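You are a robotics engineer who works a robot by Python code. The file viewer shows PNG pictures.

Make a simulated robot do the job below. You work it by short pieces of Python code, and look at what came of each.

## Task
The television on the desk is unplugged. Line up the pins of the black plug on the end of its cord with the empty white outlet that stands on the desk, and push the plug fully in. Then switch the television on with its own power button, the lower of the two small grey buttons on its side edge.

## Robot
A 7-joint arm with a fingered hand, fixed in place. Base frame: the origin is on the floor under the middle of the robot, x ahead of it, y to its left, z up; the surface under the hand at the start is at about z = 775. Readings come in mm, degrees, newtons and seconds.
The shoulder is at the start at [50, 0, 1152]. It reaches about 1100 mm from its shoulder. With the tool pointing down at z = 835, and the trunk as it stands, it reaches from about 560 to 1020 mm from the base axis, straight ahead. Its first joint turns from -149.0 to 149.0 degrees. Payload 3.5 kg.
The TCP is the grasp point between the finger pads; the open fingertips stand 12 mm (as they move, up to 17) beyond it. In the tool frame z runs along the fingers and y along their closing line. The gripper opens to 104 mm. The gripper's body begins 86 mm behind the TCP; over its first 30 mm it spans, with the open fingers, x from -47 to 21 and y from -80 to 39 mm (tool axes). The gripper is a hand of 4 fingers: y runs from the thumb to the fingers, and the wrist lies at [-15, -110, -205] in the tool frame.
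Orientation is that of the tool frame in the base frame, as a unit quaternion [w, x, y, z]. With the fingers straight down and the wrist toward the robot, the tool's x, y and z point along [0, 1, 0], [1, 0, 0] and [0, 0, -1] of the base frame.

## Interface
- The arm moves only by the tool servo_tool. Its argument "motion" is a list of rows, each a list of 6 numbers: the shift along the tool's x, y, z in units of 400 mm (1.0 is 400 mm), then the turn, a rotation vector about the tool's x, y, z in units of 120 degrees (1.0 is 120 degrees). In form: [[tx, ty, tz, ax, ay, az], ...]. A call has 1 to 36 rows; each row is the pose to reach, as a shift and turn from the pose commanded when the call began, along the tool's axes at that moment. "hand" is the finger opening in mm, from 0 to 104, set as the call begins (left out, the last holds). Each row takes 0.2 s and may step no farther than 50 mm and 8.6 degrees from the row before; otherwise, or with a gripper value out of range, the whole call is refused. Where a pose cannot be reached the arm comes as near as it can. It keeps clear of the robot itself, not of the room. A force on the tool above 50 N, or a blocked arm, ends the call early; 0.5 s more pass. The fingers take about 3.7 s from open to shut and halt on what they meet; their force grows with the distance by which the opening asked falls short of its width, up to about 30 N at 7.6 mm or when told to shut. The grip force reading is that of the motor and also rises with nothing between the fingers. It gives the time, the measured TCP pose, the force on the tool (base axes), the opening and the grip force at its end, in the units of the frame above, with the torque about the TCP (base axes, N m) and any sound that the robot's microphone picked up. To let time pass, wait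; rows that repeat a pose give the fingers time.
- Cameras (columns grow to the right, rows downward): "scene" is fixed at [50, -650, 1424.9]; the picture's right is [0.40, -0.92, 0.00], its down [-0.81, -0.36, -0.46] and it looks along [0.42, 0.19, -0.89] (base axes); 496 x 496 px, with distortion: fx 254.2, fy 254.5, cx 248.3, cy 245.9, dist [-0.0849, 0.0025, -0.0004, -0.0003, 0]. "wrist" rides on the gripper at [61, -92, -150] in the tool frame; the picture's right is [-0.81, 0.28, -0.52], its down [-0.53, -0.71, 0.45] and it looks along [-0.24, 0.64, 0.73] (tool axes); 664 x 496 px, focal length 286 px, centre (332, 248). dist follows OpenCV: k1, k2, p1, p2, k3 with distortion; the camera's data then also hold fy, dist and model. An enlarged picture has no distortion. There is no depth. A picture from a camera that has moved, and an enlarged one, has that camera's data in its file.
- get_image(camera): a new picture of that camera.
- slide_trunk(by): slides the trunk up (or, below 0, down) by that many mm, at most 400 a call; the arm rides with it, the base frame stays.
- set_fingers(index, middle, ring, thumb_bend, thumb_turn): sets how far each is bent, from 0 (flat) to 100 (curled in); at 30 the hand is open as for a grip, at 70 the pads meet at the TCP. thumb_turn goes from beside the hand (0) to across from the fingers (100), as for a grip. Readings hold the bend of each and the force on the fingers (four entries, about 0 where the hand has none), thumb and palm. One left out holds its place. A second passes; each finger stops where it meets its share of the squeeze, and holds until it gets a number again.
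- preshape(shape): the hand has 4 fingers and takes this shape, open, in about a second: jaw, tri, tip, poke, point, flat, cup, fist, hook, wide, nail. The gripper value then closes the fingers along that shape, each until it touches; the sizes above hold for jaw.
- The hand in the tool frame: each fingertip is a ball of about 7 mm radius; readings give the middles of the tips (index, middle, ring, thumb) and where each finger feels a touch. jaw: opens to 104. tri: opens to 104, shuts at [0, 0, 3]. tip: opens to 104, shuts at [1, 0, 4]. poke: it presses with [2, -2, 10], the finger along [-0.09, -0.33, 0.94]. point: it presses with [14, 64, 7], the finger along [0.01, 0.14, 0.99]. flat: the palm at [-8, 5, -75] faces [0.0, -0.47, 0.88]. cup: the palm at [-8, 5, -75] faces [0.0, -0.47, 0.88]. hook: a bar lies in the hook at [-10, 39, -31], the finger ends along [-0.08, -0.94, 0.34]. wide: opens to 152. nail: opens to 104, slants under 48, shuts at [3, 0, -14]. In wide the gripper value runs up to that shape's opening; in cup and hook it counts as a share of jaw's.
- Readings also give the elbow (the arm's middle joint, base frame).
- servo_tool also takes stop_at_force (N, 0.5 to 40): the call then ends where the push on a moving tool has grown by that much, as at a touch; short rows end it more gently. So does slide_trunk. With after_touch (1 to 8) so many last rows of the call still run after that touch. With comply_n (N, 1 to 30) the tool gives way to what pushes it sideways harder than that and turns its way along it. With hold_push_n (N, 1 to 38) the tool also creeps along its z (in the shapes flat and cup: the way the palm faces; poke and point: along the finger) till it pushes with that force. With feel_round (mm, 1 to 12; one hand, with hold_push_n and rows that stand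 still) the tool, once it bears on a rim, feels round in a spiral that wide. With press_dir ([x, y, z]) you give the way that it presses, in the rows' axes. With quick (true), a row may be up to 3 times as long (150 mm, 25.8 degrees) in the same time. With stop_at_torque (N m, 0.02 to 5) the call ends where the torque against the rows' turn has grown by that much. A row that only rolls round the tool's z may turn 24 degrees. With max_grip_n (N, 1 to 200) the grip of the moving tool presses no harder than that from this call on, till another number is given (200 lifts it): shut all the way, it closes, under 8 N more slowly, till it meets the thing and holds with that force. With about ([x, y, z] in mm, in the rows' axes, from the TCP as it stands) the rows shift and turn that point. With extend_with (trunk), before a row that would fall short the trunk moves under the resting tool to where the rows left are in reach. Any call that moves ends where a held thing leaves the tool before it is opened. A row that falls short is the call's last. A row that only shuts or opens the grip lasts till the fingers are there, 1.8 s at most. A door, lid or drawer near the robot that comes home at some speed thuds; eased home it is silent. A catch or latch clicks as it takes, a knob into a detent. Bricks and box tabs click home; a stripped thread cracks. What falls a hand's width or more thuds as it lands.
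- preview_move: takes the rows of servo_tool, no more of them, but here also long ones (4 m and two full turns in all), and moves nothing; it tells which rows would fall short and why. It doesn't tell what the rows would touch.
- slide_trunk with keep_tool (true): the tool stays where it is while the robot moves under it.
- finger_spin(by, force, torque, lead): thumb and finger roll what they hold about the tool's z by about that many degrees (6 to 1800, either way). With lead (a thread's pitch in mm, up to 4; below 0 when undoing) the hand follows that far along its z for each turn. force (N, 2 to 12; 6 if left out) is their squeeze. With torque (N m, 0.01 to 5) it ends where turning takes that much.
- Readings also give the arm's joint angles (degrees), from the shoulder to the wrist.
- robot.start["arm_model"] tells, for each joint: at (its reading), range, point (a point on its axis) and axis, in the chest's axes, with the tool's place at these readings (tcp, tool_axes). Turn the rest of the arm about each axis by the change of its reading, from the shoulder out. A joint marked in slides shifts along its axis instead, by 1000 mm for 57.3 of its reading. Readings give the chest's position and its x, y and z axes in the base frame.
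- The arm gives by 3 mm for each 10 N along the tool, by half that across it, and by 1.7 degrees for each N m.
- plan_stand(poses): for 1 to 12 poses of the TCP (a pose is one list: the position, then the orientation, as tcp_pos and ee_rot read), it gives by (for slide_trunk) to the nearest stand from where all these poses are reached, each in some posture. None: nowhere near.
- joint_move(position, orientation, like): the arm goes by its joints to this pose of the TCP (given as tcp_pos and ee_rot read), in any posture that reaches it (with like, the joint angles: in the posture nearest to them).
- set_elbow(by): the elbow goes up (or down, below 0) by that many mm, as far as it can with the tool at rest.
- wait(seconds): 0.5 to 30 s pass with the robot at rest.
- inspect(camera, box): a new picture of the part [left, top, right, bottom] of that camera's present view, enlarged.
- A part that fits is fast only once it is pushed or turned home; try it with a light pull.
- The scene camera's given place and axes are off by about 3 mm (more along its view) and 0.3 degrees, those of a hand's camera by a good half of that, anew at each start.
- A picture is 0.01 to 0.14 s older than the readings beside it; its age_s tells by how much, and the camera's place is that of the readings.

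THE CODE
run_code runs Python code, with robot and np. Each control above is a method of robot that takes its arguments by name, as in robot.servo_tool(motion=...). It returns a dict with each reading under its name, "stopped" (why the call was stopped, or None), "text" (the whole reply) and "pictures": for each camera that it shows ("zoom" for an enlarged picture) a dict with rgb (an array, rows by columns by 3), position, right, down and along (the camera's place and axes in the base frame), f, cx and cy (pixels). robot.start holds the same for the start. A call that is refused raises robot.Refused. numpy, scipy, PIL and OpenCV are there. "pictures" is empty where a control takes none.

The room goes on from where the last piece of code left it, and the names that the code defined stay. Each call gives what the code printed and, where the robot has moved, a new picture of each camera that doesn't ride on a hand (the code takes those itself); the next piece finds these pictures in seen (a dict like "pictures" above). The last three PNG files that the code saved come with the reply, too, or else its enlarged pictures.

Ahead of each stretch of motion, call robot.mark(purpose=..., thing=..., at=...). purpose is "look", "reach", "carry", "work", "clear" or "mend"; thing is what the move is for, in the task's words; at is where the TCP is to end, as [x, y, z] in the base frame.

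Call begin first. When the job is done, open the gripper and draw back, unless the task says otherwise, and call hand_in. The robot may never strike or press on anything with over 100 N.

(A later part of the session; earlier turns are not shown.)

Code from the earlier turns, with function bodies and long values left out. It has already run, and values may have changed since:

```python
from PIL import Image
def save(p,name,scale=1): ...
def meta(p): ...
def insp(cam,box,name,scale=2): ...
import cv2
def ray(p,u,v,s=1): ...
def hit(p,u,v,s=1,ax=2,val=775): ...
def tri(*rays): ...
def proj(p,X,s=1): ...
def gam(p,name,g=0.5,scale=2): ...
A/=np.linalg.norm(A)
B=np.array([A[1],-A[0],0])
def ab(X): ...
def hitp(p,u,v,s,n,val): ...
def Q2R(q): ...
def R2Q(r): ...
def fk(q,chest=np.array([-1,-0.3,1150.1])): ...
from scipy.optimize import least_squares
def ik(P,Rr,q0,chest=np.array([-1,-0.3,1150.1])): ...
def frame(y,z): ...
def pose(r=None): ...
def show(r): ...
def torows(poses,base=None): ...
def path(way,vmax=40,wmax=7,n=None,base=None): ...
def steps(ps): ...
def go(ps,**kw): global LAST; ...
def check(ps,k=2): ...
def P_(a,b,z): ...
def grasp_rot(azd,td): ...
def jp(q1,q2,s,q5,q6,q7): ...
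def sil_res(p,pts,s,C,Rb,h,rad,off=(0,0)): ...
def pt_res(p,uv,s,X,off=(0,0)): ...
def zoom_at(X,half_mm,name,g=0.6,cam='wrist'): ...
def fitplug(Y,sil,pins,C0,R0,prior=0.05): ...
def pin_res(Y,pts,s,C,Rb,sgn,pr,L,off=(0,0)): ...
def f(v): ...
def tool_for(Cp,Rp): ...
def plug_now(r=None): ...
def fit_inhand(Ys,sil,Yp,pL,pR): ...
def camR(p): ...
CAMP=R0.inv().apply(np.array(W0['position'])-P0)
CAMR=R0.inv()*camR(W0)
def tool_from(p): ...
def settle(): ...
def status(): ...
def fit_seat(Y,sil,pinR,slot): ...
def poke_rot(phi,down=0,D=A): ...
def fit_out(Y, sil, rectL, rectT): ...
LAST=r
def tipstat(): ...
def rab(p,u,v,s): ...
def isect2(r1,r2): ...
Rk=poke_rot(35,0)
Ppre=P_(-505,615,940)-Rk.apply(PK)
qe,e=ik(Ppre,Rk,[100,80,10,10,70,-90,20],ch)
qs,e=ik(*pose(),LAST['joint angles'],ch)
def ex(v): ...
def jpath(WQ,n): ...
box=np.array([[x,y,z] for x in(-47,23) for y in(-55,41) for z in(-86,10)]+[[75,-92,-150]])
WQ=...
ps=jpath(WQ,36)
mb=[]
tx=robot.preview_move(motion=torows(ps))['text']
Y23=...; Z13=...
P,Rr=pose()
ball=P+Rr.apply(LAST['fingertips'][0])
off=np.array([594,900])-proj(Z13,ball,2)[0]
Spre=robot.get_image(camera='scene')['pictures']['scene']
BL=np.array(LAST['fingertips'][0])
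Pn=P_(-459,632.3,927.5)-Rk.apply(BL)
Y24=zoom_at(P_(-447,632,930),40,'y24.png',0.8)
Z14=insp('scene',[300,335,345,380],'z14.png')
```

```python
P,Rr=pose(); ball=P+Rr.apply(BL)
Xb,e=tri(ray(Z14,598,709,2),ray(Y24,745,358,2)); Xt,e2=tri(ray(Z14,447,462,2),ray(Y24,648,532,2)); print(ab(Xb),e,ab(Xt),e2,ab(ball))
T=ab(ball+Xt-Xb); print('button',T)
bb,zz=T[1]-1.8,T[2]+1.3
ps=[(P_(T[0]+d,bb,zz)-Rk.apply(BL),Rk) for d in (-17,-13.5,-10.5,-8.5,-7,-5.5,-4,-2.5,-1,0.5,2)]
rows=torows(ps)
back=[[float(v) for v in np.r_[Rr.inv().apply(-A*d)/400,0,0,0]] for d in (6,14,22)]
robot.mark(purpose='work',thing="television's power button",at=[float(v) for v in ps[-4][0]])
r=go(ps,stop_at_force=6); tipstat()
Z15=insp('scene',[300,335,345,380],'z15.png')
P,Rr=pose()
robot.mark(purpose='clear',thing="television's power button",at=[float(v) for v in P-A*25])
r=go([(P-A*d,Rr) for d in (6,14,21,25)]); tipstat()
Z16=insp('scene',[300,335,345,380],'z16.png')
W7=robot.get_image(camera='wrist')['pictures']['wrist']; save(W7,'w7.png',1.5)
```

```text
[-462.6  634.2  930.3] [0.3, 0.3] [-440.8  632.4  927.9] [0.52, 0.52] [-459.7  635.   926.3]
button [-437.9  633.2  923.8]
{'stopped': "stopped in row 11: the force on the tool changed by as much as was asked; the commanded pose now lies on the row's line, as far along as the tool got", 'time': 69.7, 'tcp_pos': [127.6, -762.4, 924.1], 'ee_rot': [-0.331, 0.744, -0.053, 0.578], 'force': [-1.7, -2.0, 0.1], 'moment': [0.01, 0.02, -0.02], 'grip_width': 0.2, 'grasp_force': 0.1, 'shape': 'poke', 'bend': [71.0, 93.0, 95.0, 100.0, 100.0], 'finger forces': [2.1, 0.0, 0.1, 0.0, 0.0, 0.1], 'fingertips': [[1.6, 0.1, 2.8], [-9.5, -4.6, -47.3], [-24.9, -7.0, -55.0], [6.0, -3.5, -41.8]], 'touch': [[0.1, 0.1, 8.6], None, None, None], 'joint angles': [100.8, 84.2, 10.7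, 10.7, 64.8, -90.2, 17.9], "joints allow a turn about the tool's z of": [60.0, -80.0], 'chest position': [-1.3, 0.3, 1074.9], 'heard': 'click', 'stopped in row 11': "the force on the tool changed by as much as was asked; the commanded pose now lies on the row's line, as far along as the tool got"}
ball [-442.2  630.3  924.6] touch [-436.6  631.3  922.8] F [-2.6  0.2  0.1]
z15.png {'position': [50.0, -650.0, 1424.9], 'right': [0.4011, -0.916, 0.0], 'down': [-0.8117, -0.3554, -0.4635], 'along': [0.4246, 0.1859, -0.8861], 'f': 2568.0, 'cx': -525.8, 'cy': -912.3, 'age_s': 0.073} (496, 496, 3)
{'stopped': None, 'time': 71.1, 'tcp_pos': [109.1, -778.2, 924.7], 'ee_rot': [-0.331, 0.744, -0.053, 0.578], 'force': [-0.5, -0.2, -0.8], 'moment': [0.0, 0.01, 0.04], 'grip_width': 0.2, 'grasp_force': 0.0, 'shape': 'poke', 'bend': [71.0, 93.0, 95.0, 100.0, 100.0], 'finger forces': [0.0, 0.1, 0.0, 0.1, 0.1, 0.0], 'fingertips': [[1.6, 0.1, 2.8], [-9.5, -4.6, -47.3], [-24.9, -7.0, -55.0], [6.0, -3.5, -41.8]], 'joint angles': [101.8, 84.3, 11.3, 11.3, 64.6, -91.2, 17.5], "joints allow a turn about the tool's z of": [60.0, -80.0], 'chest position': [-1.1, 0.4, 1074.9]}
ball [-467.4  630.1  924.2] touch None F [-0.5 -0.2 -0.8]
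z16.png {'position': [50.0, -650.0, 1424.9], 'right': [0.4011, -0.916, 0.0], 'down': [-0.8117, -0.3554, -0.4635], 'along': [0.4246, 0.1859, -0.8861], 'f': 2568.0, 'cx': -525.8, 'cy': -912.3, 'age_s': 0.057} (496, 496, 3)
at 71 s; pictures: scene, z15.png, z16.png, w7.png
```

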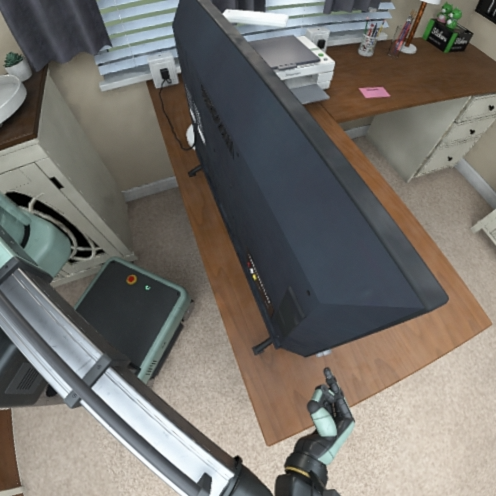

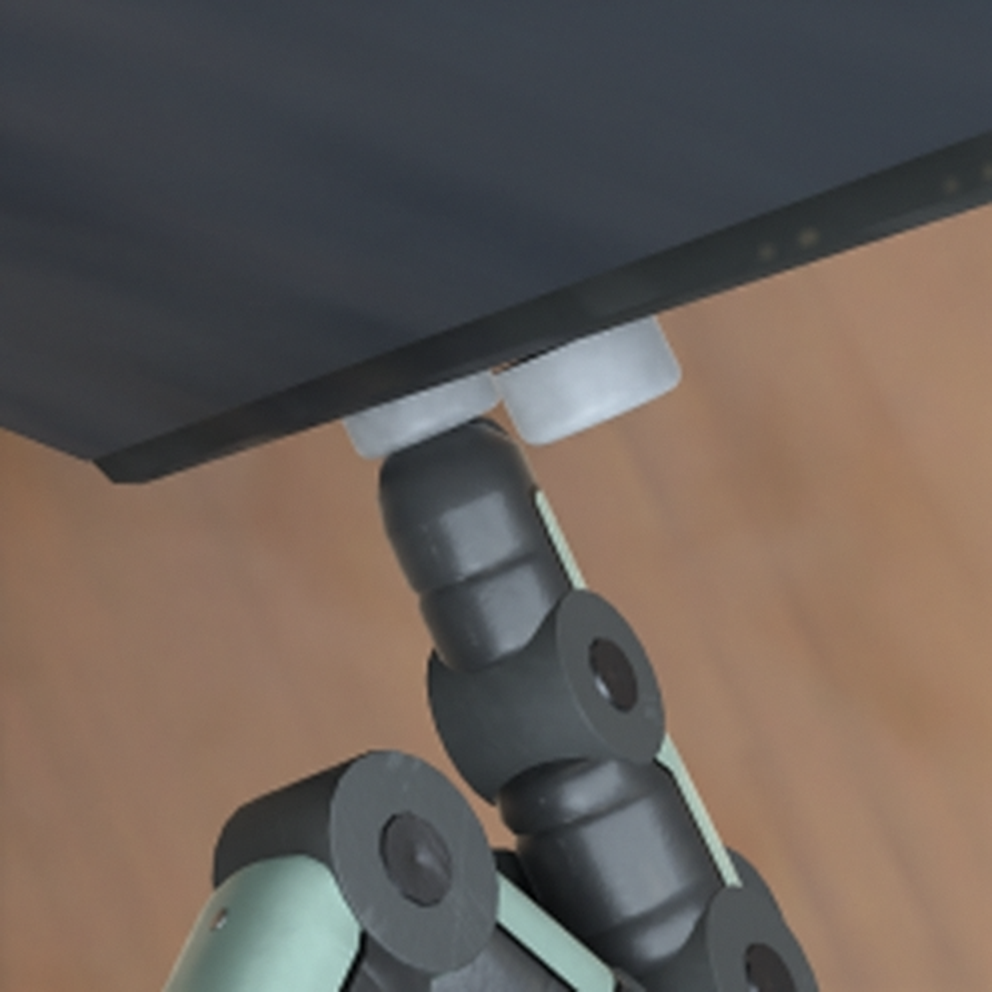

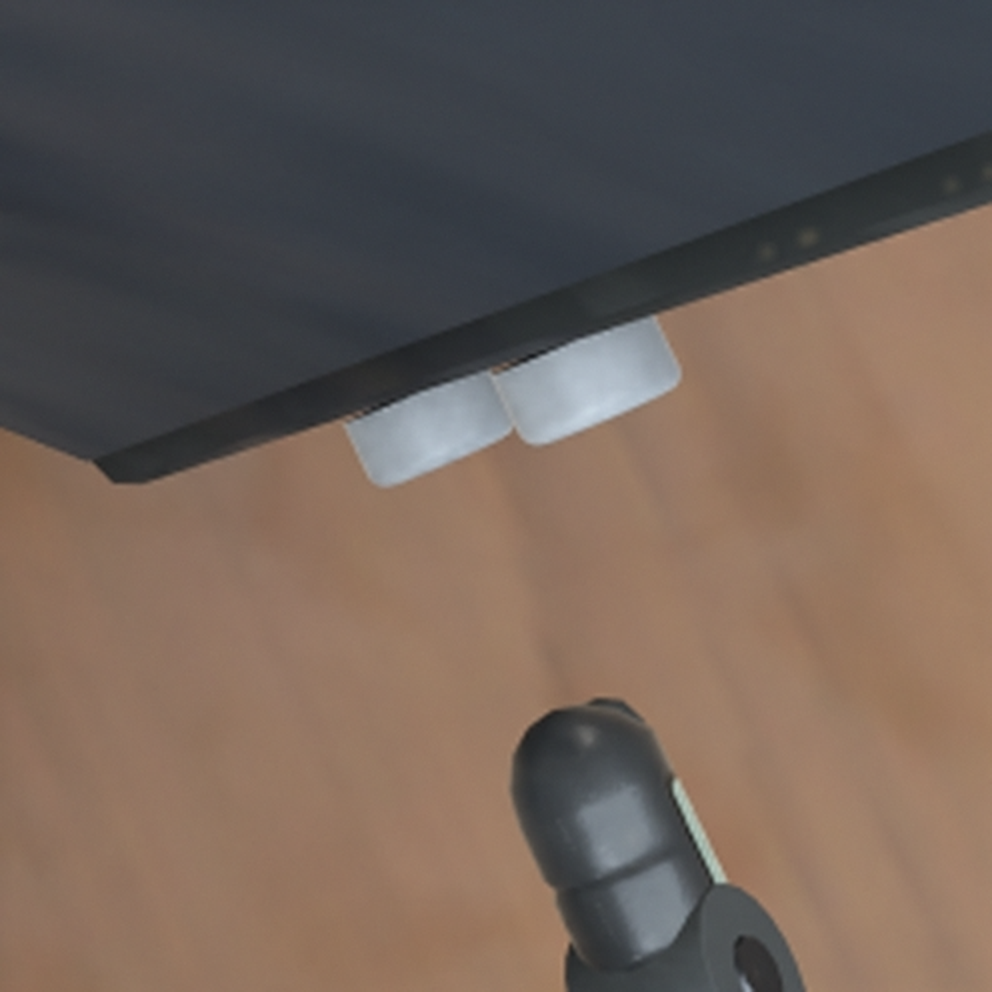

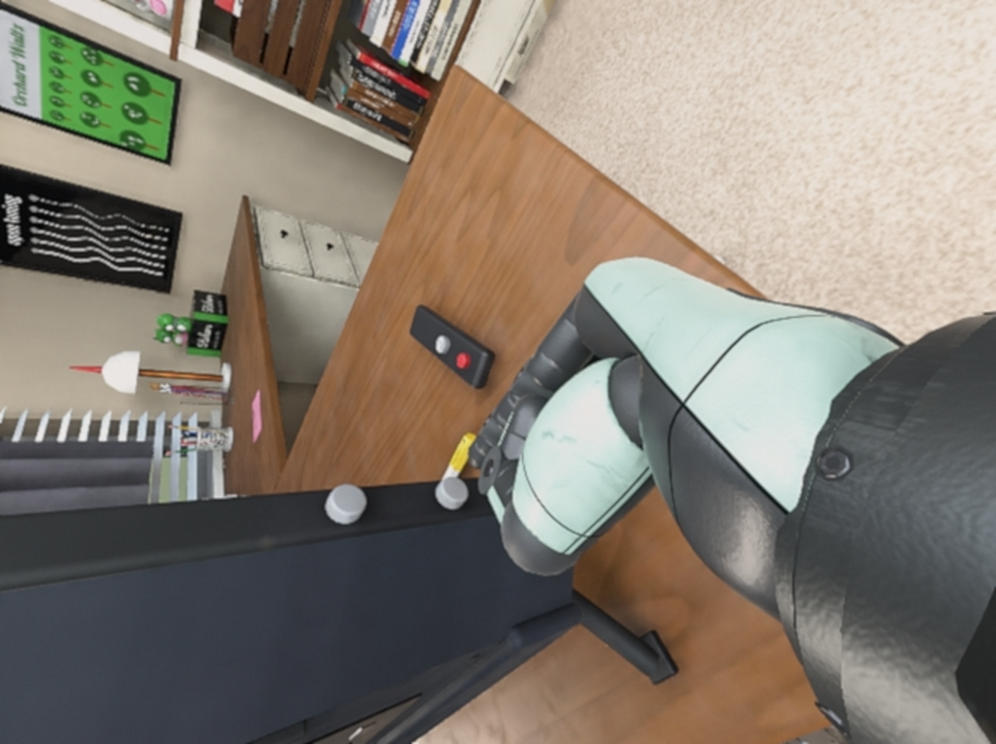

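```python
Spost=robot.get_image(camera='scene')['pictures']['scene']
d=cv2.GaussianBlur(np.asarray(Spost['rgb']).astype(float)-np.asarray(Spre['rgb']).astype(float),(0,0),1.5)
Image.fromarray(np.clip(128+d*10,0,255).astype(np.uint8)).save('diff.png')
ch=np.array(LAST['chest position']); qs,e=ik(*pose(),LAST['joint angles'],ch)
boxo=np.array([[x,y,z] for x in(-47,24) for y in(-68,74) for z in(-86,15)])
def ev(v):
    P,Rr,pts=fk(ex(v),ch); cam=P+Rr.apply(CAMP); dc=(Rr*CAMR).inv().apply(P_(-200,642,1030)-cam); uv=np.array([332,248])+286*dc[:2]/dc[2]
    w=ab(pts[5]); dirn=(w[:2]-35)/np.linalg.norm(w[:2]-35); clr=abs(dirn[0]*(575-35)-dirn[1]*(-390-35))
    q=np.array([ab(x) for x in P+Rr.apply(boxo)])
    return ab(cam),uv,clr,q[:,0].max(),q[:,2].min(),ab(P)
def f(v):
    cam,uv,clr,ma,mz,_=ev(v); h=lambda x:max(0,x)
    return np.r_[(v-np.delete(qs,3))*[.3,.3,.5,.05,.08,.04],h(685-cam[1]),h(uv[0]-270)*.3,h(abs(uv[1]-248)-170)*.3,h(130-clr),h(ma+480),h(850-mz),10*h(v[2]-13.2)]
s=least_squares(f,np.delete(qs,3)); print(s.x,ev(s.x))
ps=jpath(np.array([qs,(qs+np.array(ex(s.x)))/2+[1.5,0,0,0,0,0,0],ex(s.x)]),14); check(ps,3)
print([np.array([ab(x) for x in P+Rr.apply(boxo)])[:,0].max().round() for P,Rr in ps])
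```

```text
[  96.8   98.9   14.8   36.8 -116.    44.8] (array([-626.9,  681.6, 1205.8]), array([209.1, 430.3]), np.float64(158.6363034707989), np.float64(-476.094754335028), np.float64(977.2671260229497), array([-510.5,  657.7, 1062.4]))
14 (np.float64(13.534123780202943), np.float64(3.91612552910579))
0 tcp ab [-471.7  628.2  925.8] wrist ab [-627.2  470.6 1000.1] [101.9  84.6  11.4  11.4  64.  -91.8  18.1]
3 tcp ab [-489.6  629.7  953.9] wrist ab [-653.   494.  1050.9] [101.6  88.3  12.3  12.3  56.9 -98.1  25. ]
6 tcp ab [-506.7  633.3  990.5] wrist ab [-673.7  524.3 1112. ] [ 100.6   92.4   13.3   13.3   49.1 -105.    32.7]
9 tcp ab [-513.6  643.4 1029. ] wrist ab [-680.1  561.1 1170.7] [  98.9   96.1   14.1   14.1   42.1 -111.3   39.5]
12 tcp ab [-511.   656.4 1059.6] wrist ab [-674.9  594.7 1214.2] [  97.    98.7   14.8   14.8   37.2 -115.6   44.4]
13 tcp ab [-510.5  657.7 1062.4] wrist ab [-674.  598. 1218.] [  96.8   98.9   14.8   14.8   36.8 -116.    44.8]
would fall short: row 9, 10, 11, 12, 13, 14 (row 9: joint 3, 4 at its end (1 is at the shoulder); short by 13.0 mm and 3.0 degrees; no clear posture reaches the last pose from here; with extend_with the robot looks for a place from which the rows are in reach)
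fingertips at the last pose, as now bent (base frame): [[105.0, -827.0, 1064.0], [61.0, -849.0, 1078.0], [44.0, -842.0, 1079.0], [76.0, -855.0, 1080.0]]
[np.float64(-431.0), np.float64(-437.0), np.float64(-445.0), np.float64(-453.0), np.float64(-460.0), np.float64(-466.0), np.float64(-472.0), np.float64(-476.0), np.float64(-479.0), np.float64(-480.0), np.float64(-479.0), np.float64(-478.0), np.float64(-477.0), np.float64(-476.0)]
at 71 s; pictures: scene, diff.png
```

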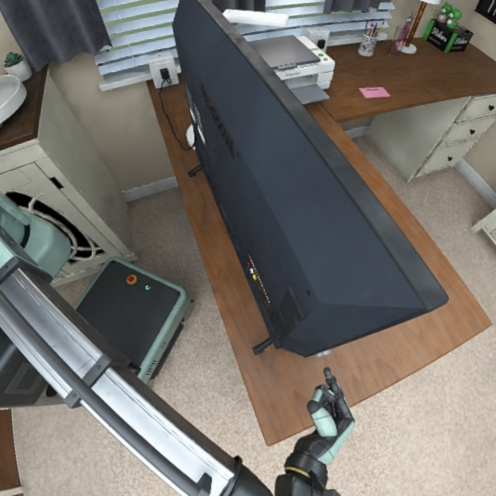

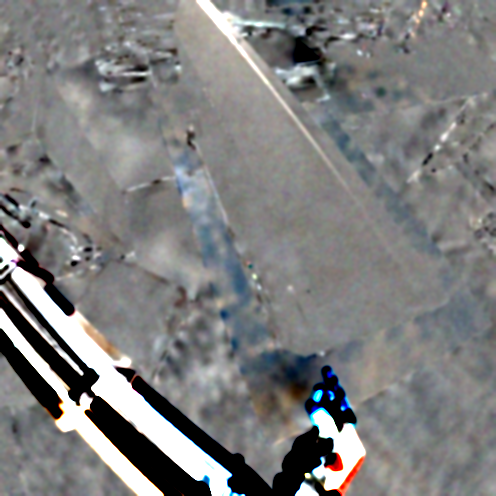

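```python
rng=np.random.default_rng(0); v0=np.delete(qs,3); res=[]
def f(v,mode):
    cam,uv,clr,ma,mz,_=ev(v); h=lambda x:max(0,x)
    vis=[h(uv[0]-265)*.3,h(abs(uv[1]-248)-200)*.3] if mode==0 else [h(abs(uv[0]-332)-260)*.3,h(abs(uv[1]-90)-40)*.3]
    return np.r_[(v-v0)*[.3,.3,.5,.05,.08,.04],h(678-cam[1]),vis,h(110-clr),h(ma+475),h(850-mz)]
lo=np.array([85,80,8,-60,-102,-150]); hi=np.array([115,100,13.3,120,-30,160])
for k in range(16):
    s=least_squares(f,np.clip(v0+rng.normal(size=6)*[3,3,1,30,10,60],lo+.1,hi-.1),bounds=(lo,hi),args=(k%2,)); res.append((s.cost,k%2,s.x))
res.sort(key=lambda x:x[0])
for c,m,x in res[:10:2]: print(round(c,1),m,x,ev(x))
```

```text
14.7 1 [ 94.7  89.8  13.3  -2.1 -52.3  14.5] (array([-597.9,  677.9, 1026.5]), array([592.2,  49.9]), np.float64(134.31383095799617), np.float64(-627.3557591969015), np.float64(849.9474826987174), array([-699.2,  683.3,  870.3]))
132.6 0 [ 91.9  90.6  13.3  38.  -74.5 -30.6] (array([-505.8,  665.2, 1065.6]), array([-775055.2,     448. ]), np.float64(101.04423809133698), np.float64(-475.2403946783552), np.float64(861.282958255763), array([-517.2,  746.9,  898.5]))
217.4 1 [ 96.7  86.3  13.3 110.  -86.7 126.8] (array([-660.3,  664.8, 1003.5]), array([622.4, 124.1]), np.float64(157.31919576238317), np.float64(-462.75404475154807), np.float64(1012.3423733248308), array([-550.3,  767.4, 1113.3]))
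253.5 1 [ 96.6  86.9  13.3 104.2 -84.4 130.2] (array([-660.8,  664.1, 1002.5]), array([631.7, 129. ]), np.float64(155.56989149379945), np.float64(-463.02614846150817), np.float64(999.752780803004), array([-550.7,  779.7, 1098.4]))
644.1 0 [  96.8  100.    13.3   36.2 -102.    57.7] (array([-613.8,  658.7, 1213.6]), array([275., 514.]), np.float64(158.1580333173763), np.float64(-453.02267843459344), np.float64(975.1342059185095), array([-509.2,  675.9, 1060.4]))
at 71 s; pictures: none, as the robot has not moved
```

```python
qf=np.array(ex([94.3,91.5,13.3,3,-57,12])); print(ev(np.delete(qf,3)))
ps=jpath(np.array([qs,(qs+qf)/2+[0.8,0.8,0,0,0,0,0],qf]),15); check(ps,3)
tx=robot.preview_move(motion=torows(ps))['text']
if 'every row' in tx:
    robot.mark(purpose='clear',thing='television',at=[float(v) for v in ps[-1][0]])
    r=go(ps,hand=104); settle()
    W8=robot.get_image(camera='wrist')['pictures']['wrist']; save(W8,'w8.png',1.5); print(ab(W8['position']))
```

```text
(array([-586.1,  682.3, 1055.8]), array([694.7, -25.1]), np.float64(129.0510410185999), np.float64(-602.103122012782), np.float64(864.8840966940645), array([-674.2,  694.3,  892.1]))
15 (np.float64(18.461508048886998), np.float64(6.189448516683204))
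0 tcp ab [-472.9  630.   920.9] wrist ab [-625.   470.5  998. ] [101.8  84.4  11.3  11.3  63.5 -90.6  17.3]
3 tcp ab [-508.9  646.3  898.2] wrist ab [-630.2  491.5 1024.1] [100.8  86.3  11.7  11.7  51.3 -83.8  16.3]
6 tcp ab [-559.   660.2  879.5] wrist ab [-632.1  520.3 1051.7] [ 99.2  88.3  12.2  12.2  36.5 -75.6  15. ]
9 tcp ab [-612.6  672.1  874.5] wrist ab [-629.   553.2 1074.8] [ 97.3  89.9  12.7  12.7  21.6 -67.3  13.6]
12 tcp ab [-661.9  688.5  886.2] wrist ab [-620.1  590.2 1093.9] [ 95.   91.2  13.2  13.2   7.  -59.2  12.4]
14 tcp ab [-674.2  694.3  892.1] wrist ab [-616.7  600.9 1098.3] [ 94.3  91.5  13.3  13.3   3.  -57.   12. ]
every row is in reach
fingertips at the last pose, as now bent (base frame): [[14.0, -968.0, 891.0], [-5.0, -964.0, 938.0], [-21.0, -957.0, 944.0], [11.0, -967.0, 935.0]]
{'stopped': None, 'time': 74.6, 'tcp_pos': [10.2, -969.8, 893.1], 'ee_rot': [-0.019, 0.989, -0.121, 0.088], 'force': [-0.4, -0.3, 0.2], 'moment': [-0.01, 0.03, -0.01], 'grip_width': 0.2, 'grasp_force': 0.1, 'shape': 'poke', 'bend': [71.0, 93.0, 95.0, 100.0, 100.0], 'finger forces': [0.0, 0.0, 0.0, 0.0, 0.0, 0.1], 'fingertips': [[2.6, 1.0, 2.5], [-9.5, -4.6, -47.3], [-24.9, -7.0, -55.0], [6.0, -3.5, -41.8]], 'joint angles': [94.2, 91.5, 13.3, 13.3, 2.9, -56.8, 12.3], "joints allow a turn about the tool's z of": [20.0, -20.0], 'chest position': [-1.0, 0.2, 1074.9]}
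[-584.7  683.3 1055.6]
at 75 s; pictures: scene, w8.png
```

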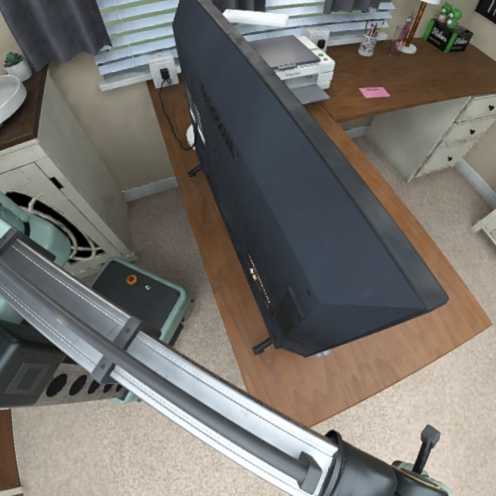

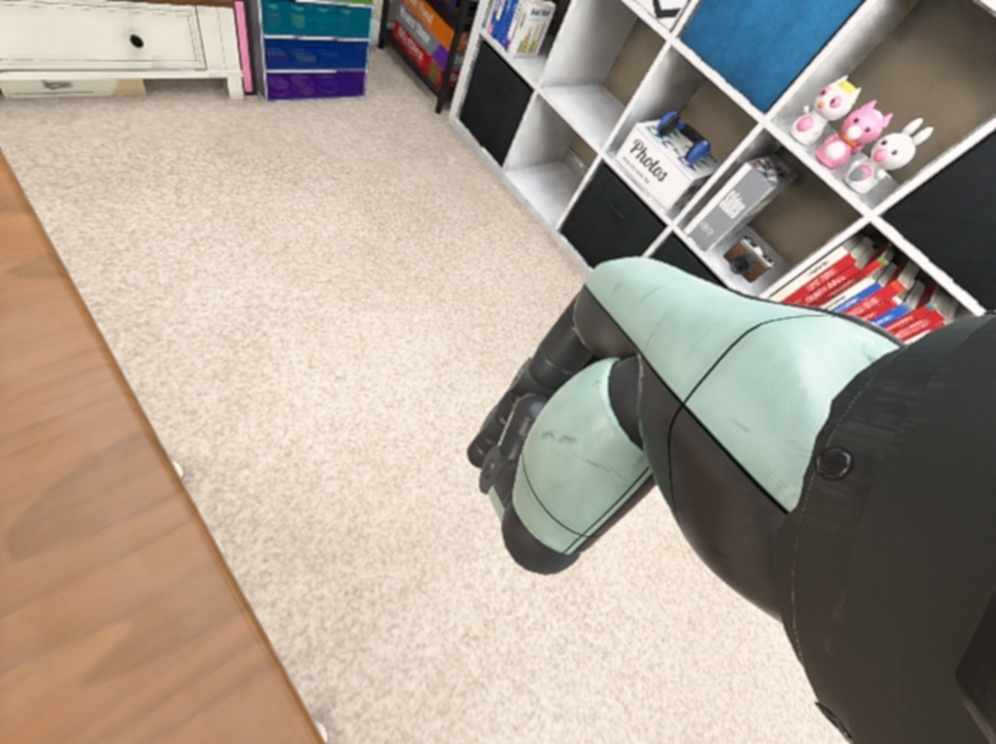

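```python
ch=np.array(LAST['chest position']); qs,e=ik(*pose(),LAST['joint angles'],ch); v0=np.delete(qs,3)
SP=np.array([P_(a,643,z) for a in np.linspace(-410,230,17) for z in np.linspace(860,1240,11)]); dA=40*38
def ev(v):
    P,Rr,pts=fk(ex(v),ch); cam=P+Rr.apply(CAMP); D=SP-cam; dc=(Rr*CAMR).inv().apply(D); z=np.maximum(dc[:,2],1e-3); u=332+286*dc[:,0]/z; w_=248+286*dc[:,1]/z
    vis=(dc[:,2]>0)&(u>5)&(u<660)&(w_>5)&(w_<490)&((u<300)|(w_<165)|((w_>395)&(u<500)))
    om=(np.maximum(0,-D@B)/np.linalg.norm(D,axis=1)**3*dA*vis).sum()
    w=ab(pts[5]); dirn=(w[:2]-35)/np.linalg.norm(w[:2]-35); clr=abs(dirn[0]*(575-35)-dirn[1]*(-390-35))
    q=np.array([ab(x) for x in P+Rr.apply(boxo)]); tv=np.hypot(np.maximum(0,-440-q[:,0]),np.maximum(0,q[:,1]-645)).min()
    return om,ab(cam),clr,tv,q[:,2].min(),ab(P)
out=[]
for q5 in range(-10,50,10):
  for q6 in range(-110,-55,8):
    for q7 in range(0,120,15):
      for q1 in (94.2,96):
        v=np.array([q1,96,13.3,q5,q6,q7]); e_=ev(v)
        if e_[3]>45 and e_[4]>830: out.append((e_[0],v,e_))
out.sort(key=lambda x:-x[0])
for om,v,e_ in out[:8]: print(round(om,4),v,e_[1:])
print()
out.sort(key=lambda x:-(min(x[0],0.03)*3000-np.linalg.norm((x[1]-v0)*[3,3,1,1,1,.6])))
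for om,v,e_ in out[:6]: print(round(om,4),v,e_[1:])
```

```text
0.0325 [ 94.2  96.   13.3  40.  -94.   90. ] (array([-635.2,  689.4, 1138.7]), np.float64(127.6992048882799), np.float64(75.98942611752496), np.float64(934.6800949400263), array([-508.6,  741.6, 1012.5]))
0.0297 [ 94.2  96.   13.3  40.  -94.   75. ] (array([-619.3,  694.7, 1150.7]), np.float64(127.6992048882799), np.float64(60.796053349687355), np.float64(929.9701183066628), array([-500.1,  736.4, 1013.7]))
0.0238 [ 94.2  96.   13.3  30.  -94.   90. ] (array([-640.5,  684.8, 1130.1]), np.float64(127.70717955866388), np.float64(76.84372373409884), np.float64(908.5743414358399), array([-530.2,  721.3,  984.5]))
0.0226 [ 94.2  96.   13.3  30.  -94.   75. ] (array([-623.4,  691.8, 1139.4]), np.float64(127.70717955866388), np.float64(50.76855861918803), np.float64(904.9346014790893), array([-521.5,  716.4,  985.4]))
0.0225 [ 94.2  96.   13.3  40.  -86.   75. ] (array([-628.6,  694.6, 1159. ]), np.float64(127.69920488827995), np.float64(85.39797394567029), np.float64(931.2870470078471), array([-524.5,  757. , 1017.6]))
0.0208 [ 94.2  96.   13.3  40.  -86.   60. ] (array([-610. ,  696.2, 1167.8]), np.float64(127.69920488827995), np.float64(62.567858776148356), np.float64(928.3716145599249), array([-516.7,  750.9, 1016.1]))
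0.0171 [ 94.2  96.   13.3  30.  -86.   75. ] (array([-631.7,  692.6, 1148.6]), np.float64(127.70717955866388), np.float64(78.18209792309104), np.float64(905.8768453103753), array([-545.8,  737.1,  989.4]))
0.0169 [ 94.2  96.   13.3  10.  -94.   15. ] (array([-557.2,  667.5, 1125. ]), np.float64(127.72341119732829), np.float64(49.38856855601654), np.float64(877.8503561503491), array([-554. ,  631.7,  942.2]))

0.0297 [ 94.2  96.   13.3  40.  -94.   75. ] (array([-619.3,  694.7, 1150.7]), np.float64(127.6992048882799), np.float64(60.796053349687355), np.float64(929.9701183066628), array([-500.1,  736.4, 1013.7]))
0.0325 [ 94.2  96.   13.3  40.  -94.   90. ] (array([-635.2,  689.4, 1138.7]), np.float64(127.6992048882799), np.float64(75.98942611752496), np.float64(934.6800949400263), array([-508.6,  741.6, 1012.5]))
0.0169 [ 94.2  96.   13.3  10.  -94.   15. ] (array([-557.2,  667.5, 1125. ]), np.float64(127.72341119732829), np.float64(49.38856855601654), np.float64(877.8503561503491), array([-554. ,  631.7,  942.2]))
0.0226 [ 94.2  96.   13.3  30.  -94.   75. ] (array([-623.4,  691.8, 1139.4]), np.float64(127.70717955866388), np.float64(50.76855861918803), np.float64(904.9346014790893), array([-521.5,  716.4,  985.4]))
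0.0225 [ 94.2  96.   13.3  40.  -86.   75. ] (array([-628.6,  694.6, 1159. ]), np.float64(127.69920488827995), np.float64(85.39797394567029), np.float64(931.2870470078471), array([-524.5,  757. , 1017.6]))
0.0208 [ 94.2  96.   13.3  40.  -86.   60. ] (array([-610. ,  696.2, 1167.8]), np.float64(127.69920488827995), np.float64(62.567858776148356), np.float64(928.3716145599249), array([-516.7,  750.9, 1016.1]))
at 75 s; pictures: none, as the robot has not moved
```

```python
qf=np.array(ex([94.3,93,13.3,44,-92,80])); print(ev(np.delete(qf,3)))
ps=jpath(np.array([qs,(qs+qf)/2,qf]),14); check(ps,3)
print([np.array(ev(np.delete(qs+(qf-qs)*k,3))[2:5]) for k in (0.25,0.5,0.75,1)])
tx=robot.preview_move(motion=torows(ps))['text']
if 'every row' in tx and steps(ps)[1]<8.5:
    robot.mark(purpose='look',thing="television's screen",at=[float(v) for v in ps[-1][0]])
    r=go(ps); settle()
    W9=robot.get_image(camera='wrist')['pictures']['wrist']; save(W9,'w9.png',1.5); print(ab(W9['position']))
```

```text
(np.float64(0.030768795908799405), array([-629.2,  695. , 1104.4]), np.float64(128.91136679541142), np.float64(76.52839222437267), np.float64(899.5451312888235), array([-499.6,  747.1,  981.1]))
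14 (np.float64(18.266083688952133), np.float64(8.528224320312953))
0 tcp ab [-669.4  697.1  892.3] wrist ab [-614.9  601.6 1098.4] [ 94.2  91.5  13.3  13.3   3.6 -57.4  13.7]
3 tcp ab [-627.8  713.   898.4] wrist ab [-615.2  601.4 1103.2] [ 94.2  91.8  13.3  13.3  12.4 -64.9  28.1]
6 tcp ab [-579.6  730.2  917.8] wrist ab [-615.5  601.2 1109.2] [ 94.2  92.2  13.3  13.3  23.  -74.   45.6]
9 tcp ab [-535.5  742.4  947.7] wrist ab [-615.8  600.9 1115.3] [ 94.3  92.6  13.3  13.3  33.9 -83.4  63.4]
12 tcp ab [-502.5  746.9  978. ] wrist ab [-616.   600.7 1120.4] [ 94.3  93.   13.3  13.3  43.1 -91.2  78.6]
13 tcp ab [-499.6  747.1  981.1] wrist ab [-616.1  600.6 1120.9] [ 94.3  93.   13.3  13.3  44.  -92.   80. ]
every row is in reach
fingertips at the last pose, as now bent (base frame): [[174.0, -885.0, 983.0], [124.0, -876.0, 993.0], [115.0, -860.0, 995.0], [131.0, -890.0, 994.0]]
[array([128. , 127.5, 844.2]), array([128.3,  79. , 842.4]), array([128.6,  67.5, 861.4]), array([128.9,  76.5, 899.5])]
at 75 s; pictures: scene
```

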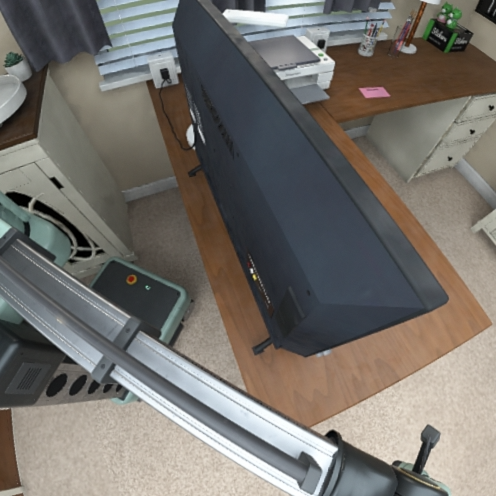

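```python
ps=jpath(np.array([qs,(qs+qf)/2,qf]),16)
robot.mark(purpose='look',thing="television's screen",at=[float(v) for v in ps[-1][0]])
r=go(ps); settle()
W9=robot.get_image(camera='wrist')['pictures']['wrist']; save(W9,'w9.png',1.5); print(ab(W9['position']))
```

```text
{'stopped': None, 'time': 78.2, 'tcp_pos': [172.1, -882.9, 983.6], 'ee_rot': [-0.436, 0.592, -0.483, 0.476], 'force': [-0.2, -0.6, -0.5], 'moment': [-0.01, 0.01, 0.02], 'grip_width': 0.2, 'grasp_force': 0.1, 'shape': 'poke', 'bend': [71.0, 93.0, 95.0, 100.0, 100.0], 'finger forces': [0.0, 0.0, 0.0, 0.0, 0.1, 0.0], 'fingertips': [[2.6, 1.0, 2.5], [-9.5, -4.6, -47.3], [-24.9, -7.0, -55.0], [6.0, -3.5, -41.8]], 'joint angles': [94.2, 93.2, 13.3, 13.3, 43.9, -92.4, 80.1], "joints allow a turn about the tool's z of": [0.0, -140.0], 'chest position': [-1.0, 0.2, 1074.9]}
[-628.5  695.9 1106.1]
at 78 s; pictures: scene, w9.png
```

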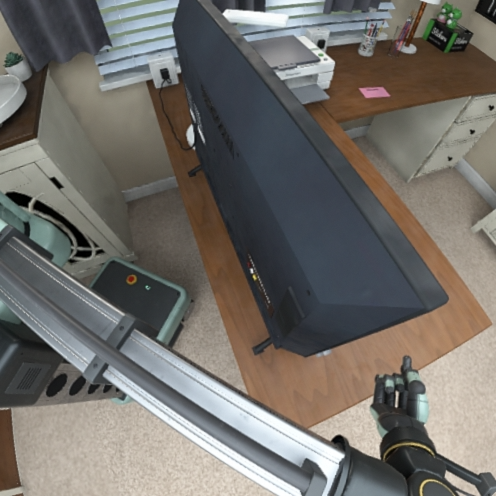

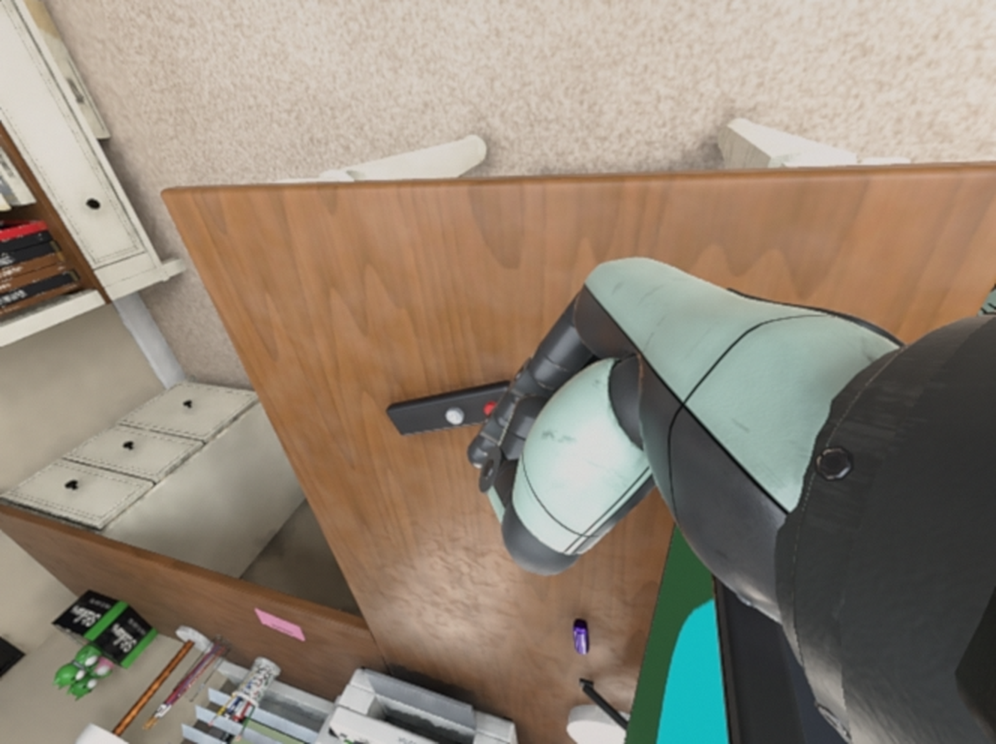

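```python
robot.mark(purpose='clear',thing='television',at=[float(v) for v in pose()[0]])
r=robot.preshape(shape='jaw'); LAST=r; show(r)
W10=robot.get_image(camera='wrist')['pictures']['wrist']; save(W10,'w10.png',1.2)
Z17=insp('scene',[120,40,240,160],'z17.png')
```

```text
{'stopped': None, 'time': 79.1, 'tcp_pos': [172.0, -883.0, 983.3], 'ee_rot': [-0.437, 0.592, -0.482, 0.476], 'force': [-0.1, 0.0, 0.0], 'moment': [0.03, -0.01, -0.03], 'grip_width': 93.7, 'grasp_force': 0.1, 'shape': 'jaw', 'bend': [33.0, 36.0, 37.0, 35.0, 98.0], 'finger forces': [0.0, 0.1, 0.1, 0.1, 0.0, 0.0], 'fingertips': [[4.2, 55.2, 4.5], [-10.7, 51.7, 4.1], [-27.2, 50.3, 2.1], [-0.3, -56.5, 2.2]], 'joint angles': [94.2, 93.1, 13.3, 13.3, 43.9, -92.4, 80.0], 'chest position': [-1.0, 0.2, 1074.9]}
z17.png {'position': [50.0, -650.0, 1424.9], 'right': [0.4011, -0.916, 0.0], 'down': [-0.8117, -0.3554, -0.4635], 'along': [0.4246, 0.1859, -0.8861], 'f': 906.9, 'cx': 513.9, 'cy': 804.8, 'age_s': 0.105} (496, 496, 3)
at 80 s; pictures: scene, w10.png, z17.png
```

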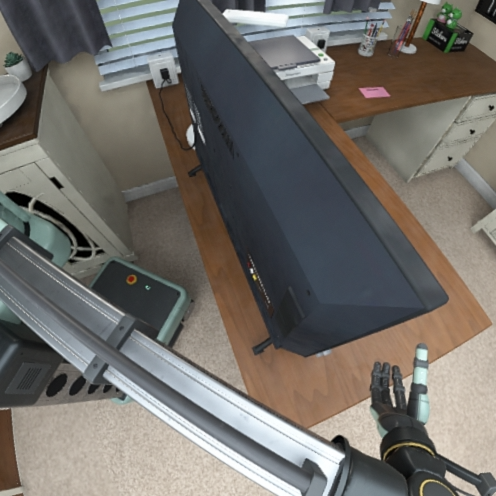

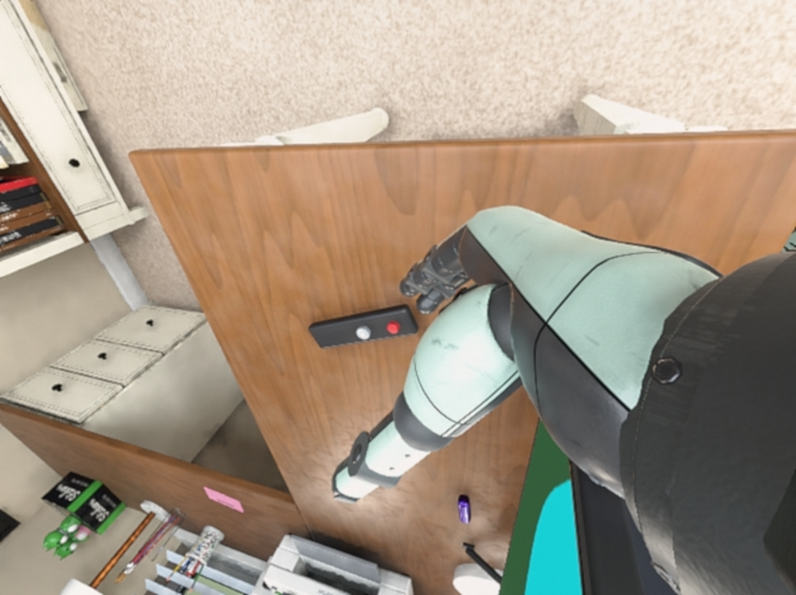

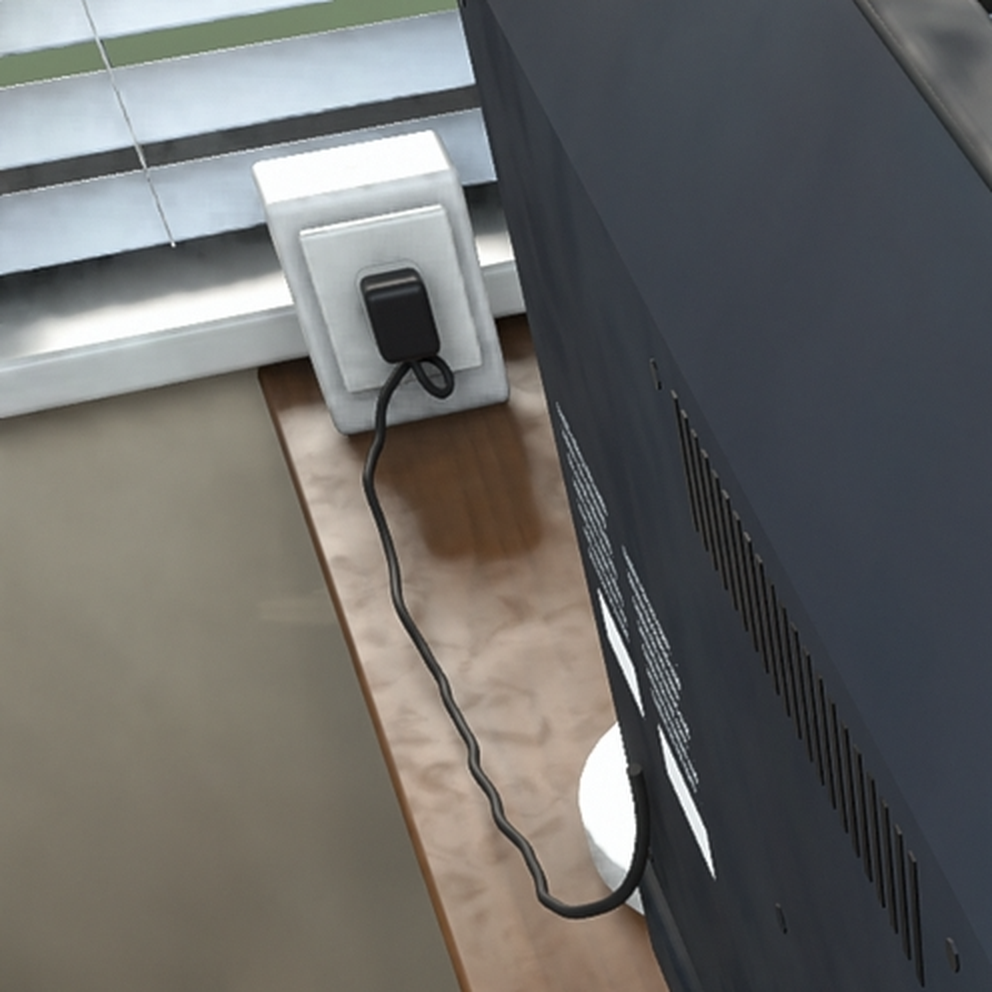

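Request:
hand_in()

```text
Handed in.
```

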